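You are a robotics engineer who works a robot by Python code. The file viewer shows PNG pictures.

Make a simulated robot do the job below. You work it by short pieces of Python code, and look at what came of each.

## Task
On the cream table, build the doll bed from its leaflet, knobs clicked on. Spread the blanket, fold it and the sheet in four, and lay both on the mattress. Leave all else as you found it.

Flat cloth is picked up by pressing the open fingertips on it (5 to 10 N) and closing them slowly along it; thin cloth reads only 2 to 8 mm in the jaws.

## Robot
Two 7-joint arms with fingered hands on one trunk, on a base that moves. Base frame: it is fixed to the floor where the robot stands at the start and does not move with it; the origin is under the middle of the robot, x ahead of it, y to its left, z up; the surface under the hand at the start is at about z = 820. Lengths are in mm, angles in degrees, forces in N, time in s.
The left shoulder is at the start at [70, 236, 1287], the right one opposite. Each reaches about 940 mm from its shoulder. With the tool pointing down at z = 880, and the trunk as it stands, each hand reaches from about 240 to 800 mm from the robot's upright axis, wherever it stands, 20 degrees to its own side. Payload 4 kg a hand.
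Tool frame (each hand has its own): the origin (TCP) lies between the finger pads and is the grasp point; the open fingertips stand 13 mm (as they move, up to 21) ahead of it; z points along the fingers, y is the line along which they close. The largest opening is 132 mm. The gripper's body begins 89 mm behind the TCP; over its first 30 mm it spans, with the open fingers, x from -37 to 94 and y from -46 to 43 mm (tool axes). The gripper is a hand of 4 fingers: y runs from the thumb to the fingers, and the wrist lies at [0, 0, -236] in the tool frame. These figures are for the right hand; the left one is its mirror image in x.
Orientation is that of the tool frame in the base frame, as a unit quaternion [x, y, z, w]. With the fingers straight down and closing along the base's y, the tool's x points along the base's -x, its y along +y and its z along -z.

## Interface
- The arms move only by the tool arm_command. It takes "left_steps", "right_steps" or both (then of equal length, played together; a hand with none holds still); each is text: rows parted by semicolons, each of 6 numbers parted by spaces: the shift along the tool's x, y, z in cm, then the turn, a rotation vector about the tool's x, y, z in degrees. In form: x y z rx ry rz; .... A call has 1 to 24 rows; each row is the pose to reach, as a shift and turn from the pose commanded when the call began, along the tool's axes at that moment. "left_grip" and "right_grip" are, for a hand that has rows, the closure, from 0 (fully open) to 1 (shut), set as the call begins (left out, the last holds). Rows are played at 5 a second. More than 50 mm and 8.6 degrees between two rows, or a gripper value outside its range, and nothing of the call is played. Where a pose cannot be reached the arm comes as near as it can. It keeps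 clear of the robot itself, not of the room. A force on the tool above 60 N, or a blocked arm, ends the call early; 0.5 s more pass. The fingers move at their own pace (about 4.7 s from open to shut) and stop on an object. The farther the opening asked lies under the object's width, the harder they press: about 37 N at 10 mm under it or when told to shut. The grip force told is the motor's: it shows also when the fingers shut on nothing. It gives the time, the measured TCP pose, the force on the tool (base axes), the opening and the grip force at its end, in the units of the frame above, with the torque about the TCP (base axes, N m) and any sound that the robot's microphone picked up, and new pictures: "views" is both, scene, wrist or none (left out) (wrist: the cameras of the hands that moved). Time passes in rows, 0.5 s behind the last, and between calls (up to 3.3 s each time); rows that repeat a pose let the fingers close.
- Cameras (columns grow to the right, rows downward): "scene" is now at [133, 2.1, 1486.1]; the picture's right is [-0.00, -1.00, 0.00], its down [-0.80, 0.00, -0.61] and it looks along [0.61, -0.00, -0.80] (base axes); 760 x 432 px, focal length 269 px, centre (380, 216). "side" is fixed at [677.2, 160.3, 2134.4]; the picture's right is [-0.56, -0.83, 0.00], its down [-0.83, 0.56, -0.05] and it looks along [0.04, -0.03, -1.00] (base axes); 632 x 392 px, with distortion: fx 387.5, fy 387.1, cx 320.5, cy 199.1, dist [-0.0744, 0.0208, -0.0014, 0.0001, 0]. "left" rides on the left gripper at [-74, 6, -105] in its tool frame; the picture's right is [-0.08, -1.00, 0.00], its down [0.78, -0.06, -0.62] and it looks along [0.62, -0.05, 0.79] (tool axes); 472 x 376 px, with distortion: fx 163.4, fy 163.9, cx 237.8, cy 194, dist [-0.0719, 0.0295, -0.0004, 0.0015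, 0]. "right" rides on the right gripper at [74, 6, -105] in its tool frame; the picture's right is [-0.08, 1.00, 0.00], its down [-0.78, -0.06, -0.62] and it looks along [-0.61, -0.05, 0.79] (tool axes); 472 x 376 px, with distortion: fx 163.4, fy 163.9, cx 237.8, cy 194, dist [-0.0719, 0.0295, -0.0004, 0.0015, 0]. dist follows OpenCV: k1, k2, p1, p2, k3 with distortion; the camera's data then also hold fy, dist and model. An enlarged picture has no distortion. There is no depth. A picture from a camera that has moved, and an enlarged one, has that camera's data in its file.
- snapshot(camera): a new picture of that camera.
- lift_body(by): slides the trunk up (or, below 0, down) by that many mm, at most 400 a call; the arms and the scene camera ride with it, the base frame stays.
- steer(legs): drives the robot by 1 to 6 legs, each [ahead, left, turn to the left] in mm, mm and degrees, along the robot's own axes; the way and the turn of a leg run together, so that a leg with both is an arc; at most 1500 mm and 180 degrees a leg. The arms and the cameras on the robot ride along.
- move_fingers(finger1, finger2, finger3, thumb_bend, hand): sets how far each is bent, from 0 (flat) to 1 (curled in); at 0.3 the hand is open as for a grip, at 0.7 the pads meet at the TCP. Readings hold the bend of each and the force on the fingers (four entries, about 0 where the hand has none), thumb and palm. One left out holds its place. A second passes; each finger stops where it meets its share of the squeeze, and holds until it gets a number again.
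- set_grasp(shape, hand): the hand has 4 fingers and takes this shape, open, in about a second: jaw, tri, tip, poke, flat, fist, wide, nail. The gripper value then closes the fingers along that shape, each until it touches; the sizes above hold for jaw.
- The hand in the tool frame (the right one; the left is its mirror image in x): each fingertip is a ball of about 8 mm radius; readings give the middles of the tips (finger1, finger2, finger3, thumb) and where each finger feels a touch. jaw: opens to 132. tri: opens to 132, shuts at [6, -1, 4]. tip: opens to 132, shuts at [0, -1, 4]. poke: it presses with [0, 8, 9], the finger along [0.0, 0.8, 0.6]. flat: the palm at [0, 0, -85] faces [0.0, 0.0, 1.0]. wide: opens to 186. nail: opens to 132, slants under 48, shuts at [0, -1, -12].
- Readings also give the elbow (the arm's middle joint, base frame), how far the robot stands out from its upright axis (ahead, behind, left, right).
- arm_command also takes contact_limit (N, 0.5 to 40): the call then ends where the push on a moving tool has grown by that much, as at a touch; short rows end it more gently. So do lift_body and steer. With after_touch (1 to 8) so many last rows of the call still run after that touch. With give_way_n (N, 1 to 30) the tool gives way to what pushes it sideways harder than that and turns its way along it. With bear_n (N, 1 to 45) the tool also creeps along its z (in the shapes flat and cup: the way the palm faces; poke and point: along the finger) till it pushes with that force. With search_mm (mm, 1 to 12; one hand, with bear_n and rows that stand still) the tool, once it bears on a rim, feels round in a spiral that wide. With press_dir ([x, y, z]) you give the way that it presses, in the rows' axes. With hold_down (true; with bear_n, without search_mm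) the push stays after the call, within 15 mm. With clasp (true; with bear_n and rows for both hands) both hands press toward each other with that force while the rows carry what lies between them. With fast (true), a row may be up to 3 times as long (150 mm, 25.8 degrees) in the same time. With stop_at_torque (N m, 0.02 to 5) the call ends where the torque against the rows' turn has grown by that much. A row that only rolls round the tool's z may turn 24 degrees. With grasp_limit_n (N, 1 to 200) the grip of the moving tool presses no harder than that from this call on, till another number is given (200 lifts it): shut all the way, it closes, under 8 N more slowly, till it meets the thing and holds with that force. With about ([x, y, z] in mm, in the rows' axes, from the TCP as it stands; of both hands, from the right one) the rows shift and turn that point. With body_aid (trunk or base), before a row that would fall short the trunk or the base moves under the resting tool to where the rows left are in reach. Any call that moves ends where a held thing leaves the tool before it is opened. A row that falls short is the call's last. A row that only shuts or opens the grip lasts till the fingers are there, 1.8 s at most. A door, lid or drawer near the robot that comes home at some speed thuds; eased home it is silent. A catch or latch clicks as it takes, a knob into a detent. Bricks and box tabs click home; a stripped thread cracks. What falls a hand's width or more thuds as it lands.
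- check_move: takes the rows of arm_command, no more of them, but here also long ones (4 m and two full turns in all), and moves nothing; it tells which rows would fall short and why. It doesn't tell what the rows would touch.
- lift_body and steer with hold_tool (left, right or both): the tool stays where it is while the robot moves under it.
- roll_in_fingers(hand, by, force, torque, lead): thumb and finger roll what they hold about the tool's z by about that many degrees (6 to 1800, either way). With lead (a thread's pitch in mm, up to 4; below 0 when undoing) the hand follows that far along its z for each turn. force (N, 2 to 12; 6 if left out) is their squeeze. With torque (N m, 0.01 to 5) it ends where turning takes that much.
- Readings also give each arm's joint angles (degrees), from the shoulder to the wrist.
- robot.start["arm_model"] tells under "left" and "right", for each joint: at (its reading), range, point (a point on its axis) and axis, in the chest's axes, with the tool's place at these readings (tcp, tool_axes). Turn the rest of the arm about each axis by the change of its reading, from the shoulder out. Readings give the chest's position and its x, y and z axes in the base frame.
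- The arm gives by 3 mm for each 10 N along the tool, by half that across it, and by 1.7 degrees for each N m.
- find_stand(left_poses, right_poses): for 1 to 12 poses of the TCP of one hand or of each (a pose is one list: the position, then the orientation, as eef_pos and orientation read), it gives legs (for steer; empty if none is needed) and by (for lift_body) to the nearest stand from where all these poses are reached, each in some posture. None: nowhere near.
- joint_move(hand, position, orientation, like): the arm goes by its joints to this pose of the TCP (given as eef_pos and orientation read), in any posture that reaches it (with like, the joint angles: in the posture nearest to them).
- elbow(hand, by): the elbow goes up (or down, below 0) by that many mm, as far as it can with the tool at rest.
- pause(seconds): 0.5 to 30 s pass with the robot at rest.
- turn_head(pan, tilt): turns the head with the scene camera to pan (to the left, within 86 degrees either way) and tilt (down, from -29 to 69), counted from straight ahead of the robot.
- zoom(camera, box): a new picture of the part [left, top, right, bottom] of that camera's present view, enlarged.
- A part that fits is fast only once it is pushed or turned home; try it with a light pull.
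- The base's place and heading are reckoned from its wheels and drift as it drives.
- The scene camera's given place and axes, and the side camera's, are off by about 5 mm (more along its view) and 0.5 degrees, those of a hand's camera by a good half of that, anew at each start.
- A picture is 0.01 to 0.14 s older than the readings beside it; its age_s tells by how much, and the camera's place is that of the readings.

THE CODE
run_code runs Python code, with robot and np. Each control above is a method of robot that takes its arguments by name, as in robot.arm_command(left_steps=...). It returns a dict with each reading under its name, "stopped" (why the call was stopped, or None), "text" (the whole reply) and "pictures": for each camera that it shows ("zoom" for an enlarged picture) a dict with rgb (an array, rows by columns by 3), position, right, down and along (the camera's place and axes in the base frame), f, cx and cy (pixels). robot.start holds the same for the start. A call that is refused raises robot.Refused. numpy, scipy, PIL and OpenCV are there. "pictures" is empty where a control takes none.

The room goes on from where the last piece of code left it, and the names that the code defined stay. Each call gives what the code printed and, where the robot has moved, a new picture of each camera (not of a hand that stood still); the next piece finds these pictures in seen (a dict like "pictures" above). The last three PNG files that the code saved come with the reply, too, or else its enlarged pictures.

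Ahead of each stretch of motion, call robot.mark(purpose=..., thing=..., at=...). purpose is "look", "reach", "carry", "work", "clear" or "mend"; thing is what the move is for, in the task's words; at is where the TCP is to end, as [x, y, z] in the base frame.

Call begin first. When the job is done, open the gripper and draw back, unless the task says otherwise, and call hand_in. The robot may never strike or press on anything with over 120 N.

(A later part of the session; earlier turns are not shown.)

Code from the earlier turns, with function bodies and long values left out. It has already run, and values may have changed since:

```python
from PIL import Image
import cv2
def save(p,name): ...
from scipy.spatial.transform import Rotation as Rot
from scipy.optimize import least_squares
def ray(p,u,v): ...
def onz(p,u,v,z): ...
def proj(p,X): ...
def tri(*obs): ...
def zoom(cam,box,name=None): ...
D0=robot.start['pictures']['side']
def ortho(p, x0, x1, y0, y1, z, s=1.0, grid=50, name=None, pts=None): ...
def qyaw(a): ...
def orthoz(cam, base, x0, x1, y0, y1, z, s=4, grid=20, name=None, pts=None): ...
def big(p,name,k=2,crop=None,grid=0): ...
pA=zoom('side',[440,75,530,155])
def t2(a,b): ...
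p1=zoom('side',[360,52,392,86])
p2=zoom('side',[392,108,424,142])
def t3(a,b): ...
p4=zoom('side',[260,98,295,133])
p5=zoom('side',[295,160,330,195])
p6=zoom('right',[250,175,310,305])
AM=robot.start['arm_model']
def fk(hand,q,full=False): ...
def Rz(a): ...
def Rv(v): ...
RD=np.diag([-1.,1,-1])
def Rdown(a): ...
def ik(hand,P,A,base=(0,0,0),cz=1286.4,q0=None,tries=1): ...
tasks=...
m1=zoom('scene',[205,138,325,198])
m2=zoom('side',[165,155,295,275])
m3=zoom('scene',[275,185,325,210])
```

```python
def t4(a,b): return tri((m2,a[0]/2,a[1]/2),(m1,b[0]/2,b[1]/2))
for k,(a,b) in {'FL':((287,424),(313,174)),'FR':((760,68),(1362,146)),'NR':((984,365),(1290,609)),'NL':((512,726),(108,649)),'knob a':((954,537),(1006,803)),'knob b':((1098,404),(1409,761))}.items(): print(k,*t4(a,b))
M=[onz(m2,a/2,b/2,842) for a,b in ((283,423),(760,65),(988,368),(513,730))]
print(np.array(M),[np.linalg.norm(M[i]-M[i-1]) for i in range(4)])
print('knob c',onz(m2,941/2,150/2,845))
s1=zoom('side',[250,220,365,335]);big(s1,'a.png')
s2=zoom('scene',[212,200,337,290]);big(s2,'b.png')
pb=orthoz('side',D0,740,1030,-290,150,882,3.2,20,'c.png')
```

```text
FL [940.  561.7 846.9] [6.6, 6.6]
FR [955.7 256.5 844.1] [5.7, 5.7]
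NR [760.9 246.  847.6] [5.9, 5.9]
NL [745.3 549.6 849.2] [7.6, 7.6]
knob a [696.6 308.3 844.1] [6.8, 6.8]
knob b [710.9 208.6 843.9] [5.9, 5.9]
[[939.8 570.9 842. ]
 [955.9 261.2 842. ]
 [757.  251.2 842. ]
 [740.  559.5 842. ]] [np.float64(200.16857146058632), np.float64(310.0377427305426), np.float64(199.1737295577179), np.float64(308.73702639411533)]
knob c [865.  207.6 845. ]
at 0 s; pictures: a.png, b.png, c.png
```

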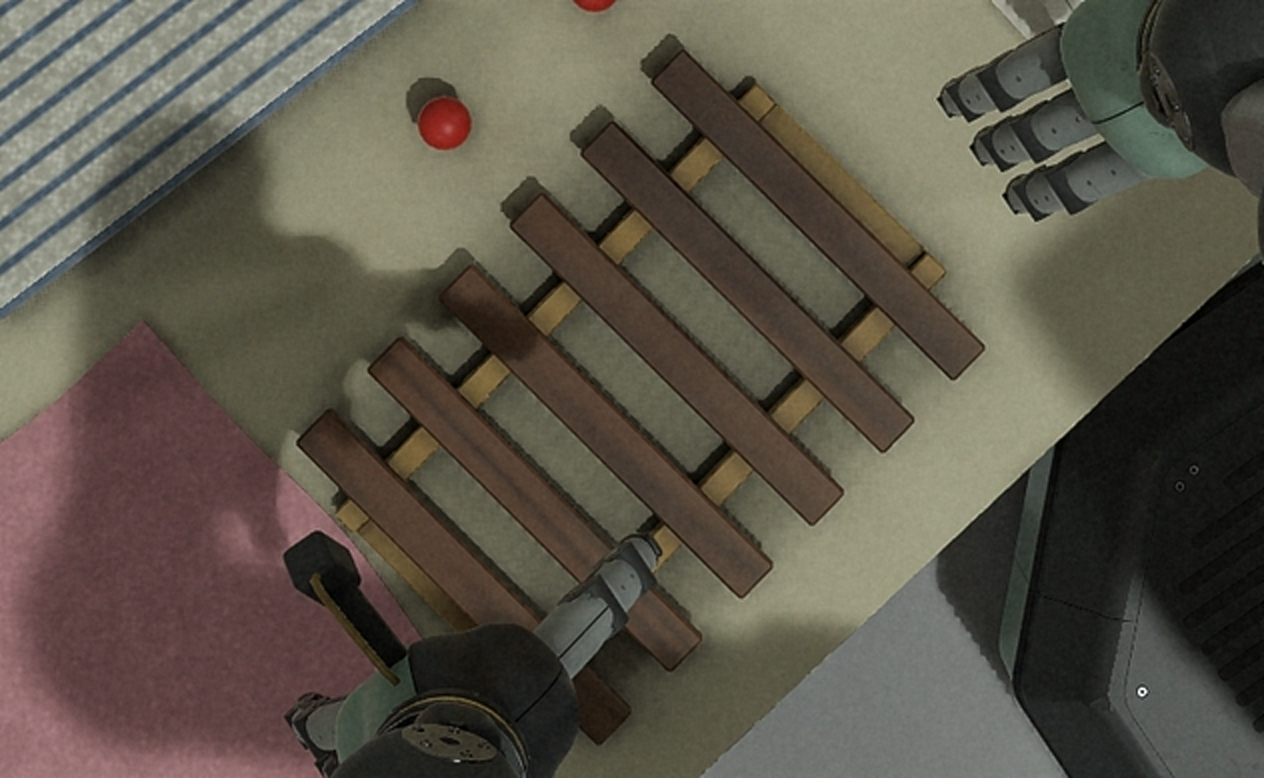

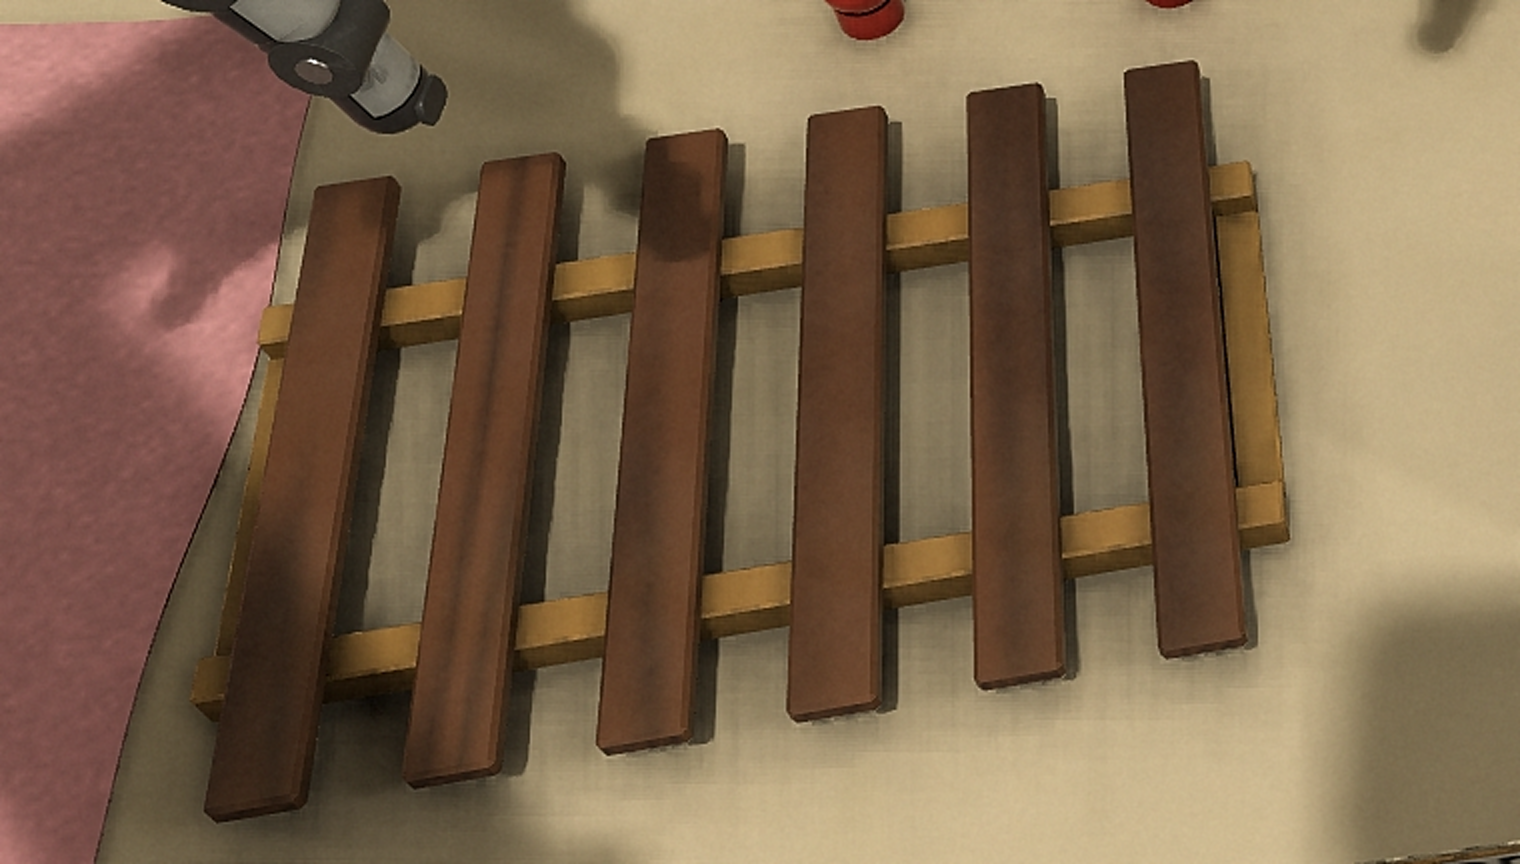

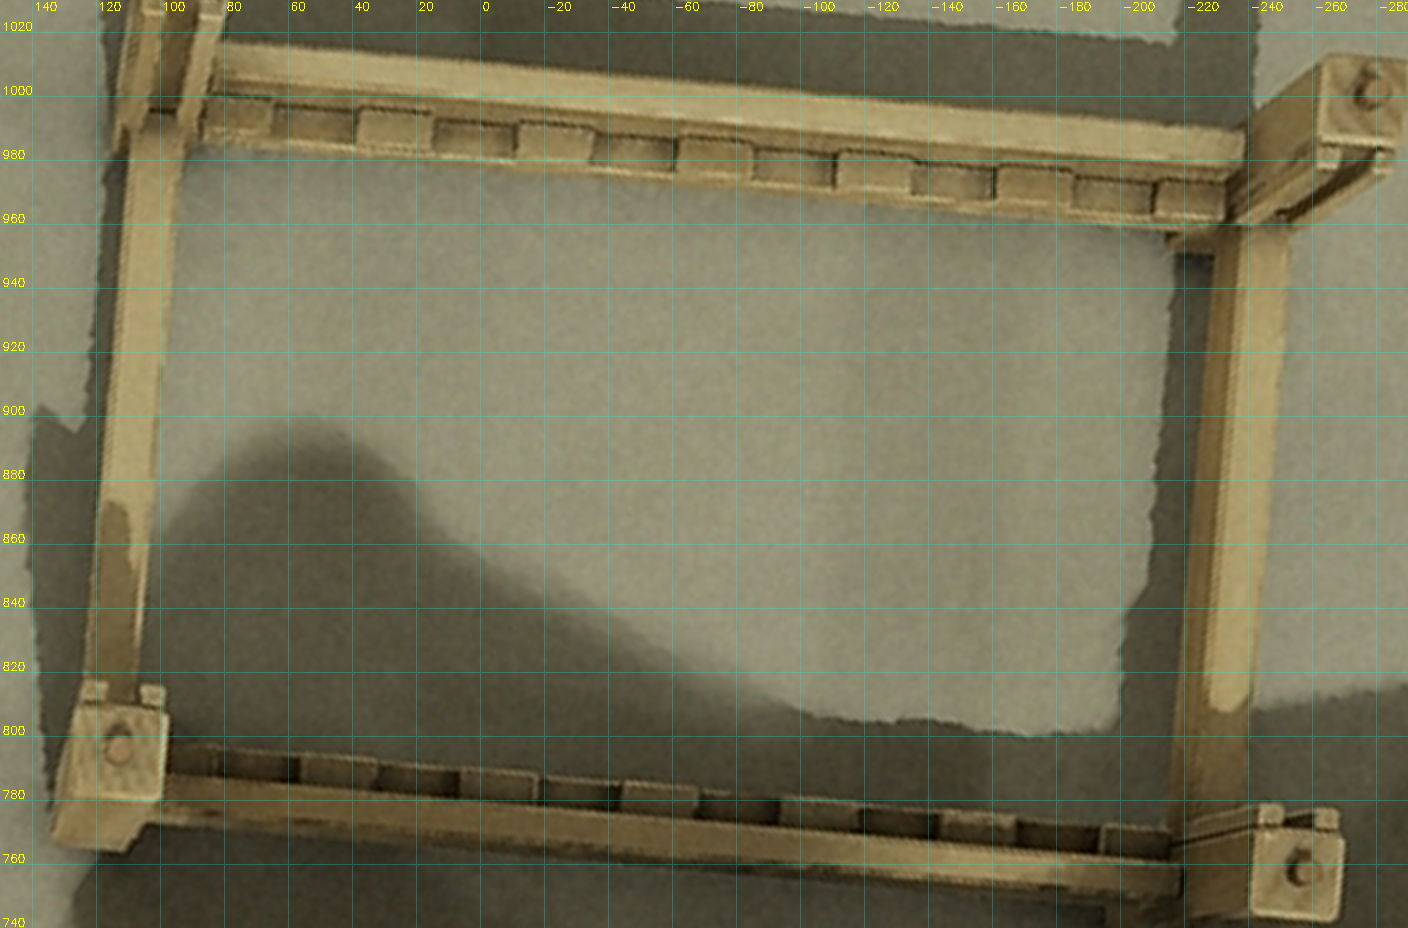

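```python
sl_side=[((651,77),(681,48),(985,349),(955,380)),((580,152),(611,121),(915,421),(884,452)),((509,222),(540,192),(844,493),(813,525)),((440,296),(471,264),(773,567),(742,598)),((368,368),(400,337),(703,639),(672,670)),((296,440),(328,408),(631,714),(600,745))]
SL=[]
for s in sl_side:
    c=np.array([onz(s1,a/2,b/2,838) for a,b in s]);d=(c[0]+c[1]-c[2]-c[3])/2
    SL.append((c.mean(0),np.degrees(np.arctan2(d[1],d[0]))))
    print(c.mean(0),round(SL[-1][1],2),np.linalg.norm(d).round(1),np.linalg.norm(c[0]-c[1]).round(1))
print(tri((s1,651/2,77/2),(s2,1124/2,70/2)),tri((s1,955/2,380/2),(s2,1158/2,647/2)))
QN=[115,30,-130,100,-55,15,70]
def ikn(h,P,A,base,cz=1286.4,q0=QN): return ik(h,P,A,base,cz,q0=q0)
tasks=[('right','blue pick',[650,-508,960],7.5),('right','blue over',[895,108,1180],-5),('right','blue in',[895,108,1020],-5),('right','yel pick',[640,-438,910],7.5),('right','yel in',[865,-239,965],-5),
('left','slat1',[553,190,840],191),('left','slat6',[503,438,840],191),('left','notchR',[869,-191,880],175),('left','notchL',[891,58,880],175),
('left','knob far',[728,750,845],200),('left','pegFL',[1008,98,1050],175),('left','pegFR',[978,-249,1000],175),('left','pegNR',[751,-229,1000],175)]
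for base in [(375,0,0),(350,-60,-5),(375,-100,0),(400,-120,-5)]:
    print(base)
    for h,n,P,y in tasks:
        e,q,pts=ikn(h,P,Rdown(y),base,1286)
        print('  ',h,n,round(e,1),np.round(q),'elbow',np.round(pts[3]))
```

```text
[552.3 186.2 838. ] 11.06 213.3 20.9
[542.2 235.7 838. ] 11.32 212.4 21.9
[532.8 284.9 838. ] 11.2 212.8 21.5
[522.5 334.  838. ] 11.03 212.0 22.1
[512.8 383.1 838. ] 11.29 212.1 22.1
[503.1 432.8 838. ] 11.04 213.0 22.3
(array([656.8, 212. , 842.9]), [4.9, 4.9]) (array([449.4, 171.1, 849.7]), [5.3, 5.3])
(375, 0, 0)
   right blue pick 0.0 [ 69. 107. -77. 127. -81.   1.  14.] elbow [ 380. -577. 1318.]
   right blue over 0.0 [ 131.  -14. -117.   68.  -72.   51.   85.] elbow [ 702. -128. 1496.]
   right blue in 0.0 [ 113.  -11. -116.   75.  -66.   30.   92.] elbow [ 758. -141. 1408.]
   right yel pick 0.0 [  94.  102. -108.  136.  -81.  -11.   26.] elbow [ 404. -582. 1272.]
   right yel in 0.0 [ 120.   39. -134.  113.  -60.   12.   73.] elbow [ 704. -435. 1409.]
   left slat1 41.2 [  67.   39. -113.  141.  -81.  -34.  114.] elbow [ 708.  429. 1165.]
   left slat6 0.0 [  79.  122. -122.  140.  -56.  -26.   19.] elbow [ 282.  543. 1301.]
   left notchR 12.2 [ 80. -20. -94.  51. -81.  -7.  66.] elbow [ 756.   87. 1230.]
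   left notchL 0.0 [ 103.   11. -127.   94.  -54.   11.   78.] elbow [ 786.  274. 1348.]
   left knob far 0.0 [ 104.   79. -144.   57.  -56.   23.    4.] elbow [ 536.  571. 1285.]
   left pegFL 0.0 [ 118.    7. -132.   72.  -61.   38.   60.] elbow [ 761.  252. 1435.]
   left pegFR 68.9 [  98.  -20. -104.   48.  -69.   15.   67.] elbow [ 759.   87. 1326.]
   left pegNR 19.1 [ 99. -20. -93.  80. -81.   9.  96.] elbow [ 758.   86. 1333.]
(350, -60, -5)
   right blue pick 17.3 [ 136.   82. -144.  129.  -81.   -1.   31.] elbow [ 433. -648. 1314.]
   right blue over 37.7 [ 132.  -20. -118.   63.  -57.   52.   93.] elbow [ 656. -179. 1488.]
   right blue in 30.7 [101. -20. -99.  55. -79.  15.  77.] elbow [ 722. -181. 1342.]
   right yel pick 0.0 [ 123.   75. -143.  137.  -70.   -9.   44.] elbow [ 472. -641. 1323.]
   right yel in 0.0 [ 114.   22. -127.  101.  -59.   17.   76.] elbow [ 698. -436. 1406.]
   left slat1 42.0 [ 29.  70. -69. 141. -81. -35.  80.] elbow [ 550.  475. 1164.]
   left slat6 0.0 [  75.  128. -117.  130.  -53.  -16.   10.] elbow [ 279.  475. 1322.]
   left notchR 0.0 [  99.  -11. -124.   71.  -58.   19.   85.] elbow [ 766.   47. 1321.]
   left notchL 0.0 [ 106.   24. -132.   98.  -53.   10.   72.] elbow [ 770.  259. 1356.]
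   left knob far 0.0 [  80.   71. -144.   28.  -44.   50.    6.] elbow [ 594.  477. 1240.]
   left pegFL 0.0 [ 120.   18. -137.   75.  -61.   37.   54.] elbow [ 749.  229. 1437.]
   left pegFR 28.4 [ 106.  -20. -130.   46.  -58.   41.   75.] elbow [ 738.   -0. 1359.]
   left pegNR 0.0 [ 113.  -11. -109.   93.  -65.   22.  105.] elbow [ 743.   44. 1410.]
(375, -100, 0)
   right blue pick 47.2 [ 131.   81. -144.  139.  -81.   -5.   47.] elbow [ 515. -677. 1313.]
   right blue over 32.1 [ 132.  -20. -117.   64.  -59.   52.   97.] elbow [ 688. -192. 1490.]
   right blue in 24.9 [101. -20. -99.  56. -81.  15.  82.] elbow [ 756. -188. 1342.]
   right yel pick 20.8 [ 73.  84. -90. 141. -81. -11.  48.] elbow [ 509. -679. 1266.]
   right yel in 0.0 [ 115.   26. -126.  110.  -59.   13.   86.] elbow [ 746. -464. 1409.]
   left slat1 39.1 [ -1.  73. -36. 141. -81. -34.  65.] elbow [ 469.  461. 1167.]
   left slat6 0.0 [  77.  125. -115.  125.  -56.  -13.    5.] elbow [ 270.  435. 1313.]
   left notchR 0.0 [ 100.  -10. -123.   79.  -58.   16.   86.] elbow [ 780.   47. 1328.]
   left notchL 0.0 [ 106.   24. -133.  101.  -52.    8.   69.] elbow [ 766.  253. 1359.]
   left knob far 5.0 [  61.   60. -144.    5.  -26.   68.   20.] elbow [ 599.  426. 1172.]
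   left pegFL 0.0 [ 121.   18. -136.   77.  -61.   36.   52.] elbow [ 747.  219. 1441.]
   left pegFR 20.6 [ 103.  -20. -117.   46.  -71.   30.   64.] elbow [ 757.  -10. 1347.]
   left pegNR 0.0 [ 114.  -11. -108.  100.  -64.   20.  107.] elbow [ 755.   40. 1417.]
(400, -120, -5)
   right blue pick 21.1 [ 135.   81. -144.  141.  -81.   -0.   44.] elbow [ 487. -707. 1318.]
   right blue over 53.5 [ 131.  -20. -108.   68.  -59.   45.  100.] elbow [ 704. -237. 1489.]
   right blue in 50.8 [100. -20. -95.  65. -76.  11.  87.] elbow [ 772. -241. 1340.]
   right yel pick 29.8 [  82.   74. -100.  141.  -81.  -10.   54.] elbow [ 547. -696. 1263.]
   right yel in 0.0 [ 114.   18. -123.  110.  -59.   14.   89.] elbow [ 757. -470. 1409.]
   left slat1 50.3 [  92.  102. -144.  141.  -53.  -31.   42.] elbow [ 465.  455. 1260.]
   left slat6 0.0 [  67.  133. -117.  122.  -44.   -7.   -2.] elbow [ 312.  399. 1357.]
   left notchR 0.0 [ 101.    0. -122.   93.  -57.   10.   92.] elbow [ 831.   52. 1338.]
   left notchL 0.0 [ 109.   35. -136.  111.  -52.    3.   71.] elbow [ 794.  262. 1364.]
   left knob far 4.4 [  52.   71. -143.   10.   -0.   67.   40.] elbow [ 606.  421. 1186.]
   left pegFL 0.0 [ 125.   31. -136.   90.  -64.   30.   53.] elbow [ 768.  246. 1446.]
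   left pegFR 0.0 [ 111.  -13. -126.   62.  -61.   37.   78.] elbow [ 797.  -23. 1389.]
   left pegNR 0.0 [ 115.   -3. -108.  112.  -63.   16.  115.] elbow [ 801.   31. 1426.]
at 0 s; pictures: none, as the robot has not moved
```

```python
def bfk(hand,Q):
    m=AM[hand];n=len(Q);R=np.tile(np.eye(3),(n,1,1));t=np.zeros((n,3));pts=[];axs=[]
    for i in range(7):
        a=np.array(m['axis'][i]);a=a/np.linalg.norm(a);p=np.array(m['point'][i])
        pts.append(R@p+t);axs.append(R@a)
        th=np.radians(Q[:,i]-m['at'][i]);K=np.array([[0,-a[2],a[1]],[a[2],0,-a[0]],[-a[1],a[0],0]])
        Ri=np.eye(3)+np.sin(th)[:,None,None]*K+(1-np.cos(th))[:,None,None]*(K@K)
        t=np.einsum('nij,nj->ni',R,p-Ri@p)+t;R=R@Ri
    return R@np.array(m['tcp'])+t,R@np.array(m['tool_axes']).T,np.stack(pts,1),np.stack(axs,1)
def bik(hand,Pc,Ac,q0=QN,mg=5,it=60):
    lo,hi=np.array(AM[hand]['range']).T;lo=lo+mg;hi=hi-mg
    n=len(Pc);Q=np.tile(np.array(q0,float),(n,1)) if np.ndim(q0)==1 else np.array(q0,float)
    for k in range(it):
        P,A,pts,axs=bfk(hand,Q)
        e=np.c_[Pc-P,Rot.from_matrix(Ac@A.transpose(0,2,1)).as_rotvec()*250]
        J=np.concatenate([np.cross(axs,P[:,None]-pts),axs*250],2).transpose(0,2,1)
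        w=np.ones((n,7))
        for rep in range(2):
            Jw=J*w[:,None,:]
            dq=np.einsum('nji,nj->ni',Jw,np.linalg.solve(Jw@Jw.transpose(0,2,1)+np.eye(6)*150,e[...,None])[...,0])
            w=w*~(((Q<=lo+1e-6)&(dq<0))|((Q>=hi-1e-6)&(dq>0)))
        dq=np.degrees(dq);s=np.maximum(1,np.abs(dq).max(1)/12)[:,None]
        Q=np.clip(Q+dq/s,lo,hi)
    return np.linalg.norm(e,axis=1),Q,pts
def stands_eval(tasks,stands,mg=5):
    stands=np.array(stands,float);Rb=Rot.from_euler('z',stands[:,2:3],degrees=True).as_matrix()
    c=np.c_[stands[:,:2],stands[:,3]]+Rb@np.array([5,1.3,0]);E=[]
    for h,P,A in tasks:
        Pc=np.einsum('nji,nj->ni',Rb,np.array(P,float)-c);Ac=Rb.transpose(0,2,1)@A
        E.append(bik(h,Pc,Ac,mg=mg)[0])
    return np.array(E).T
import itertools,time
ST=np.array(list(itertools.product([275,300,325,350,375,400],[-150,-100,-50,0,50,100],[-20,-10,0,10,20],[1286,1340,1400])))
TA=[('right',[650,-508,960],Rdown(7.5)),('right',[895,108,1180],Rdown(-5)),('right',[895,108,1020],Rdown(-5)),('right',[640,-438,910],Rdown(7.5)),('right',[865,-239,965],Rdown(-5))]
TB=[('left',[552,186,838],Rdown(191)),('left',[552,186,900],Rdown(191)),('left',[503,433,838],Rdown(191)),('left',[869,-191,880],Rdown(175)),('left',[869,-191,940],Rdown(175)),('left',[891,58,880],Rdown(175)),('left',[891,58,1080],Rdown(175))]
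t0=time.time()
EA=stands_eval(TA,ST);EB=stands_eval(TB,ST);print(time.time()-t0)
print('A');print(ST[EA.max(1)<1])
print('B');print(ST[EB.max(1)<1])
o=np.argsort(np.maximum(EA.max(1),EB.max(1)))[:8];print(np.c_[ST[o],EA[o],EB[o]])
```

```text
2.6462953090667725
A
[[ 275 -100   20 1340]
 [ 275 -100   20 1400]
 [ 275  -50   10 1400]
 [ 275  -50   20 1340]
 [ 275  -50   20 1400]
 [ 275    0   10 1286]
 [ 275    0   10 1340]
 [ 275    0   10 1400]
 [ 275    0   20 1340]
 [ 275    0   20 1400]
 [ 275   50    0 1340]
 [ 275   50    0 1400]
 [ 275   50   10 1286]
 [ 275   50   10 1340]
 [ 275   50   10 1400]
 [ 275   50   20 1340]
 [ 275   50   20 1400]
 [ 275  100    0 1340]
 [ 275  100    0 1400]
 [ 275  100   10 1340]
 [ 275  100   10 1400]
 [ 275  100   20 1340]
 [ 275  100   20 1400]
 [ 300 -150   20 1400]
 [ 300 -100   20 1340]
 [ 300 -100   20 1400]
 [ 300  -50   10 1340]
 [ 300  -50   10 1400]
 [ 300  -50   20 1340]
 [ 300  -50   20 1400]
 [ 300    0   10 1340]
 [ 300    0   10 1400]
 [ 300    0   20 1340]
 [ 300    0   20 1400]
 [ 300   50    0 1340]
 [ 300   50    0 1400]
 [ 300   50   10 1340]
 [ 300   50   10 1400]
 [ 300   50   20 1340]
 [ 300   50   20 1400]
 [ 300  100    0 1340]
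 [ 300  100    0 1400]
 [ 300  100   10 1340]
 [ 300  100   10 1400]
 [ 300  100   20 1340]
 [ 300  100   20 1400]
 [ 325 -150   20 1400]
 [ 325 -100   20 1400]
 [ 325  -50   10 1340]
 [ 325  -50   10 1400]
 [ 325  -50   20 1340]
 [ 325  -50   20 1400]
 [ 325    0    0 1340]
 [ 325    0    0 1400]
 [ 325    0   10 1286]
 [ 325    0   10 1340]
 [ 325    0   10 1400]
 [ 325    0   20 1340]
 [ 325    0   20 1400]
 [ 325   50    0 1340]
 [ 325   50    0 1400]
 [ 325   50   10 1340]
 [ 325   50   10 1400]
 [ 325   50   20 1340]
 [ 325   50   20 1400]
 [ 325  100  -10 1340]
 [ 325  100  -10 1400]
 [ 325  100    0 1286]
 [ 325  100    0 1340]
 [ 325  100    0 1400]
 [ 325  100   10 1340]
 [ 325  100   10 1400]
 [ 325  100   20 1340]
 [ 325  100   20 1400]
 [ 350 -150   20 1400]
 [ 350 -100   10 1400]
 [ 350 -100   20 1400]
 [ 350  -50   10 1340]
 [ 350  -50   10 1400]
 [ 350  -50   20 1340]
 [ 350  -50   20 1400]
 [ 350    0    0 1286]
 [ 350    0    0 1340]
 [ 350    0    0 1400]
 [ 350    0   10 1340]
 [ 350    0   10 1400]
 [ 350    0   20 1286]
 [ 350    0   20 1340]
 [ 350    0   20 1400]
 [ 350   50    0 1286]
 [ 350   50    0 1340]
 [ 350   50    0 1400]
 [ 350   50   10 1340]
 [ 350   50   10 1400]
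 [ 350   50   20 1340]
 [ 350   50   20 1400]
 [ 350  100  -10 1340]
 [ 350  100  -10 1400]
 [ 350  100    0 1286]
 [ 350  100    0 1340]
 [ 350  100    0 1400]
 [ 350  100   10 1340]
 [ 350  100   10 1400]
 [ 350  100   20 1340]
 [ 350  100   20 1400]
 [ 375 -100   10 1400]
 [ 375 -100   20 1400]
 [ 375  -50   10 1340]
 [ 375  -50   10 1400]
 [ 375  -50   20 1400]
 [ 375    0    0 1286]
 [ 375    0    0 1340]
 [ 375    0    0 1400]
 [ 375    0   10 1340]
 [ 375    0   10 1400]
 [ 375    0   20 1286]
 [ 375    0   20 1340]
 [ 375    0   20 1400]
 [ 375   50  -10 1340]
 [ 375   50  -10 1400]
 [ 375   50    0 1286]
 [ 375   50    0 1340]
 [ 375   50    0 1400]
 [ 375   50   10 1340]
 [ 375   50   10 1400]
 [ 375   50   20 1340]
 [ 375   50   20 1400]
 [ 375  100  -10 1340]
 [ 375  100  -10 1400]
 [ 375  100    0 1286]
 [ 375  100    0 1340]
 [ 375  100    0 1400]
 [ 375  100   10 1340]
 [ 375  100   10 1400]
 [ 375  100   20 1340]
 [ 375  100   20 1400]
 [ 400 -100   10 1400]
 [ 400 -100   20 1400]
 [ 400  -50    0 1400]
 [ 400  -50   10 1400]
 [ 400  -50   20 1400]
 [ 400    0    0 1340]
 [ 400    0    0 1400]
 [ 400    0   10 1340]
 [ 400    0   10 1400]
 [ 400    0   20 1340]
 [ 400    0   20 1400]
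 [ 400   50  -10 1340]
 [ 400   50  -10 1400]
 [ 400   50    0 1340]
 [ 400   50    0 1400]
 [ 400   50   10 1340]
 [ 400   50   10 1400]
 [ 400   50   20 1340]
 [ 400   50   20 1400]
 [ 400  100  -10 1340]
 [ 400  100  -10 1400]
 [ 400  100    0 1340]
 [ 400  100    0 1400]
 [ 400  100   10 1340]
 [ 400  100   10 1400]
 [ 400  100   20 1340]
 [ 400  100   20 1400]]
B
[[ 275 -150  -20 1400]
 [ 275 -150  -10 1400]
 [ 275 -150    0 1340]
 [ 275 -150    0 1400]
 [ 275 -100  -20 1400]
 [ 275 -100  -10 1400]
 [ 275  -50  -10 1400]
 [ 300 -150  -20 1400]
 [ 300 -150  -10 1400]
 [ 300 -150    0 1400]
 [ 300 -100  -10 1400]
 [ 300 -100    0 1400]
 [ 325 -150  -20 1400]
 [ 325 -150  -10 1400]
 [ 325 -150    0 1400]
 [ 325 -100    0 1400]
 [ 350 -150  -10 1400]
 [ 350 -150    0 1400]
 [ 350 -150   10 1400]
 [ 375 -150    0 1400]
 [ 375 -150   10 1400]
 [ 400 -150   10 1400]]
[[ 400.  -100.    10.  1400.     0.     0.     0.     0.     0.     0.     7.3    0.     4.5    1.3    0.     0. ]
 [ 400.   100.   -20.  1400.     0.     2.3    4.6    0.     0.     0.    10.9    0.     0.2    0.     0.     0. ]
 [ 375.   -50.     0.  1400.     0.     4.9    5.8    0.     0.     0.    12.     0.     0.1    0.     0.     0. ]
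 [ 375.  -100.    10.  1400.     0.     0.     0.     0.     0.     0.     0.     0.    12.3    7.8    0.     0. ]
 [ 350.   -50.     0.  1400.     0.    12.3   13.1    0.     0.     0.     2.3    0.     7.3    1.1    0.     0. ]
 [ 375.   100.   -20.  1400.     0.    11.7   13.4    0.     0.     0.     9.     0.     0.2    0.     0.     0. ]
 [ 400.  -150.    10.  1400.    12.8   13.8   14.7    9.2    0.     0.     0.     0.     0.     0.     0.     0. ]
 [ 375.    50.   -10.  1400.     0.     0.     0.     0.     0.     0.    12.     0.    15.5    9.6    0.     0. ]]
at 0 s; pictures: none, as the robot has not moved
```

```python
from scipy.spatial.transform import Slerp
ST8={'r':robot.start}
def upd(r): ST8['r']=r; return r
def pose(h,r=None):
    r=r or ST8['r']
    return np.array(r[h+'_eef_pos'],float),Rot.from_quat(r[h+'_orientation']).as_matrix()
def yawof(A): return np.degrees(np.arctan2(-A[1,0],-A[0,0]))
def ang(A,B): return np.degrees(np.linalg.norm(Rot.from_matrix(A.T@B).as_rotvec()))
def dense(W,rad=60):
    # W: list of (P,A); polyline with rounded corners; rotation slerped along it
    P=[np.array(w[0],float) for w in W];n=len(P)
    sl=Slerp(np.arange(n),Rot.from_matrix([w[1] for w in W]))
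    L=[np.linalg.norm(P[i+1]-P[i]) for i in range(n-1)]
    pts=[];us=[];last=(P[0],0.)
    def line(a,b):
        for t in np.linspace(0,1,40,endpoint=False): pts.append(a[0]+(b[0]-a[0])*t);us.append(a[1]+(b[1]-a[1])*t)
    for i in range(1,n-1):
        r=rad[i-1] if np.ndim(rad) else rad
        fa=min(0.5 if i>1 else 0.7,r/max(L[i-1],1e-6));fb=min(0.5 if i<n-2 else 0.7,r/max(L[i],1e-6))
        a=(P[i]+(P[i-1]-P[i])*fa,i-fa);b=(P[i]+(P[i+1]-P[i])*fb,i+fb)
        line(last,a)
        for t in np.linspace(0,1,30,endpoint=False):
            pts.append((1-t)**2*a[0]+2*t*(1-t)*P[i]+t*t*b[0]);us.append((1-t)**2*a[1]+2*t*(1-t)*i+t*t*b[1])
        last=b
    line(last,(P[-1],n-1.));pts.append(P[-1]);us.append(n-1.)
    return np.array(pts),np.array(us),sl
def plan(h,W,v=42,w=7.5,rad=60,n=None,start=None,ease=(True,True)):
    W=[start or pose(h)]+list(W)
    pts,us,sl=dense(W,rad);R=sl(us)
    ds=np.linalg.norm(np.diff(pts,axis=0),axis=1)/v
    da=np.degrees((R[:-1].inv()*R[1:]).magnitude())/w
    T=np.r_[0,np.cumsum(np.maximum(ds,da)+1e-9)]
    def wts(m):
        s=np.ones(m)
        if m>=3:
            if ease[0]: s[0]=0.5
            if ease[1]: s[-1]=0.35; s[-2]=min(s[-2],0.75)
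        return s
    if n is None:
        n=1
        while wts(n).sum()<T[-1]-1e-6: n+=1
    s=np.cumsum(wts(n));s=s/s[-1]*T[-1]
    Pp=np.c_[[np.interp(s,T,pts[:,k]) for k in range(3)]].T
    Rr=sl(np.clip(np.interp(s,T,us),0,us[-1])).as_matrix()
    return list(zip(Pp,Rr))
def rows(h,poses,start=None):
    P0,A0=start or pose(h)
    return '; '.join(' '.join('%.3f'%x for x in np.r_[A0.T@(np.array(P)-P0)/10,np.degrees(Rot.from_matrix(A0.T@A).as_rotvec())]) for P,A in poses)
def rep(r,hands=('left','right')):
    for h in hands:
        P,A=pose(h,r)
        print(h,'P',P,'yaw %.1f'%yawof(A),'z-axis',np.round(A[:,2],3).tolist(),'F',r[h+'_contact_force'],'T',r[h+'_ft_torque'],'gap',r[h+'_finger_gap'],'grip',r[h+'_grasp_force'],'q',np.round(r[h+'_joint angles']).astype(int).tolist(),'elb',r[h+'_elbow'])
    known=set(robot.start.keys())
    extra=[l for l in r['text'].split('\n') if l.split(':')[0] not in known]
    print('t',r['time_s'],'stopped:',r['stopped'],'|',' | '.join(extra))
def play(left=None,right=None,lg=None,rg=None,quiet=False,**kw):
    a={}
    if left is not None: a['left_steps']=rows('left',left)
    if right is not None: a['right_steps']=rows('right',right)
    if lg is not None: a['left_grip']=lg
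    if rg is not None: a['right_grip']=rg
    r=upd(robot.arm_command(**a,**kw))
    if not quiet: rep(r,[h for h,x in (('left',left),('right',right)) if x is not None])
    return r
def go(h,W,grip=None,v=42,w=7.5,rad=60,n=None,hold=0,ease=(True,True),**kw):
    ps=plan(h,W,v,w,rad,n,ease=ease);ps=ps+[ps[-1]]*hold
    assert len(ps)<=24,len(ps)
    return play(**{h:ps,h[0]+'g':grip},**kw)
def chk(h,W,v=42,w=7.5,rad=60):
    ps=plan(h,W,v,w,rad);print(len(ps),'rows')
    print(robot.check_move(**{h+'_steps':rows(h,ps[:24])})['text'])
def G(op): return float(np.clip(1-op/132,0,1))
def onplane(p,u,v,P0,n):
    o,d=ray(p,u,v);return o+d*((np.array(P0)-o)@n)/(d@n)
nb=Rz(7.55)@[0,1,0]
for u,v in ((557,86),(700,181),(800,273),(880,372),(968,517)): print(onplane(pA,u/2,v/2,[746.8,-492.2,0],nb))
for u,v in ((351,273),(520,392),(620,492),(746,688)): print(onplane(pA,u/2,v/2,[541.6,-448.1,0],nb))
robot.mark(purpose='reach',thing='headboard',at=[650,-509,955])
r=upd(robot.lift_body(by=115));rep(r)
r=upd(robot.steer(legs=[[325,25,0]]));rep(r);print(r['robot x, y, heading'],r['chest position'])
```

```text
[ 746.7 -492.2  938.7]
[ 693.3 -499.3  963.2]
[ 650.3 -505.   969.6]
[ 609.  -510.5  964.5]
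[ 552.  -518.   944.1]
[ 736.1 -422.3  888.9]
[ 669.2 -431.2  920.7]
[ 622.6 -437.4  924.7]
[ 541.6 -448.1  895.8]
left P [ 491.   397.7 1142.5] yaw -0.0 z-axis [-0.006, -0.004, -1.0] F [-0.4, 0.2, -0.2] T [-0.04, -0.07, 0.0] gap 131.8 grip 0.0 q [-35, 134, 18, 109, -54, 25, -132] elb [238.0, 477.9, 1588.1]
right P [ 562.3   28.6 1226.2] yaw 0.1 z-axis [0.006, -0.004, -1.0] F [0.0, -0.1, -0.1] T [0.01, -0.01, 0.0] gap 131.8 grip 0.0 q [124, -1, -118, 78, -69, 39, 78] elb [364.9, -200.0, 1583.8]
t 1.9 stopped: None | 
left P [ 812.8  421.8 1142.7] yaw 0.1 z-axis [-0.006, -0.004, -1.0] F [-0.1, 0.2, -0.1] T [-0.05, -0.02, 0.0] gap 131.8 grip 0.2 q [-35, 134, 18, 109, -54, 25, -132] elb [559.2, 501.0, 1587.9]
right P [ 884.1   52.3 1225.7] yaw 0.2 z-axis [0.006, -0.004, -1.0] F [-0.2, -0.1, -0.2] T [0.02, -0.04, 0.0] gap 131.8 grip 0.0 q [124, -1, -118, 78, -69, 39, 78] elb [687.0, -177.0, 1584.2]
t 5.0 stopped: None | 
[326.4, 21.1, 0.2] [328.2, 25.7, 1401.1]
at 5 s; pictures: scene, right, left, side
```

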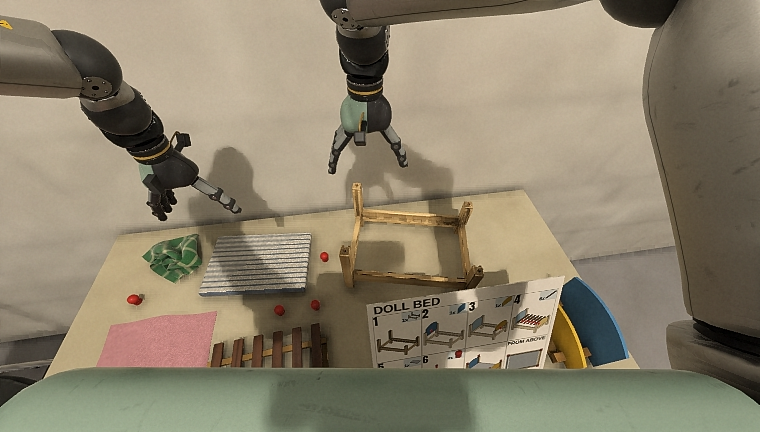

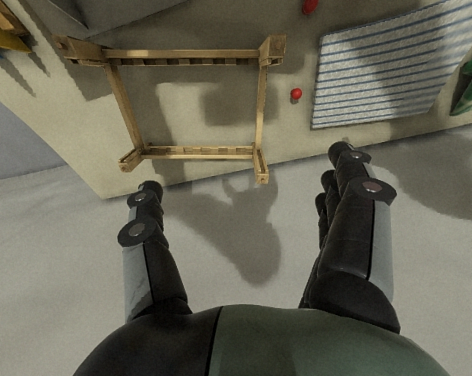

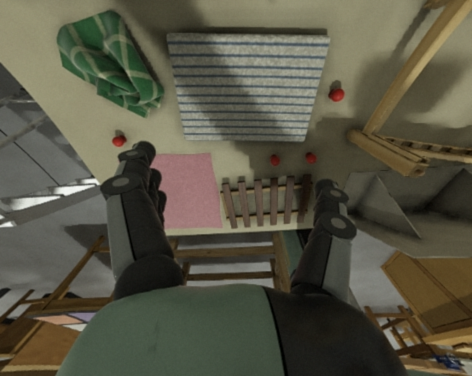

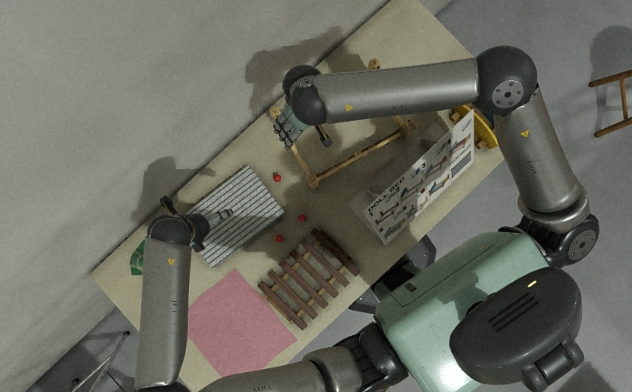

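```python
R1=seen['right'];S1=seen['scene'];L1=seen['left']
def sheet(ps,name,k=1,cols=2):
    ims=[cv2.resize(np.ascontiguousarray(p['rgb'] if isinstance(p,dict) else p).astype(np.uint8),None,fx=k,fy=k,interpolation=cv2.INTER_CUBIC) for p in ps]
    h=max(i.shape[0] for i in ims);w=max(i.shape[1] for i in ims)
    rws=(len(ims)+cols-1)//cols;S=np.zeros((h*rws,w*cols,3),np.uint8)
    for i,im in enumerate(ims): S[(i//cols)*h:(i//cols)*h+im.shape[0],(i%cols)*w:(i%cols)*w+im.shape[1]]=im
    Image.fromarray(S).save(name);return w,h
def zat(cam,base,X,half=20):
    u,v=proj(base,X)[0];h,w=base['rgb'].shape[:2];hv=half*h/w
    u=np.clip(u,half,w-half);v=np.clip(v,hv,h-hv)
    return zoom(cam,[u-half,v-hv,u+half,v+hv])
PEG={'FL':[1008.4,98,1022],'FR':[978.1,-249.2,972],'NL':[781.6,117.6,1022],'NR':[751.3,-229.4,972]}
zr1={k:zat('right',R1,X,25) for k,X in PEG.items()};print(sheet(zr1.values(),'a.png',1.5))
zs1={k:zat('scene',S1,X,25) for k,X in PEG.items()};print(sheet(zs1.values(),'b.png',1))
zl1=zoom('left',[300,0,472,200]);big(zl1,'c.png')
```

```text
(708, 564)
(760, 432)
at 5 s; pictures: a.png, b.png, c.png
```

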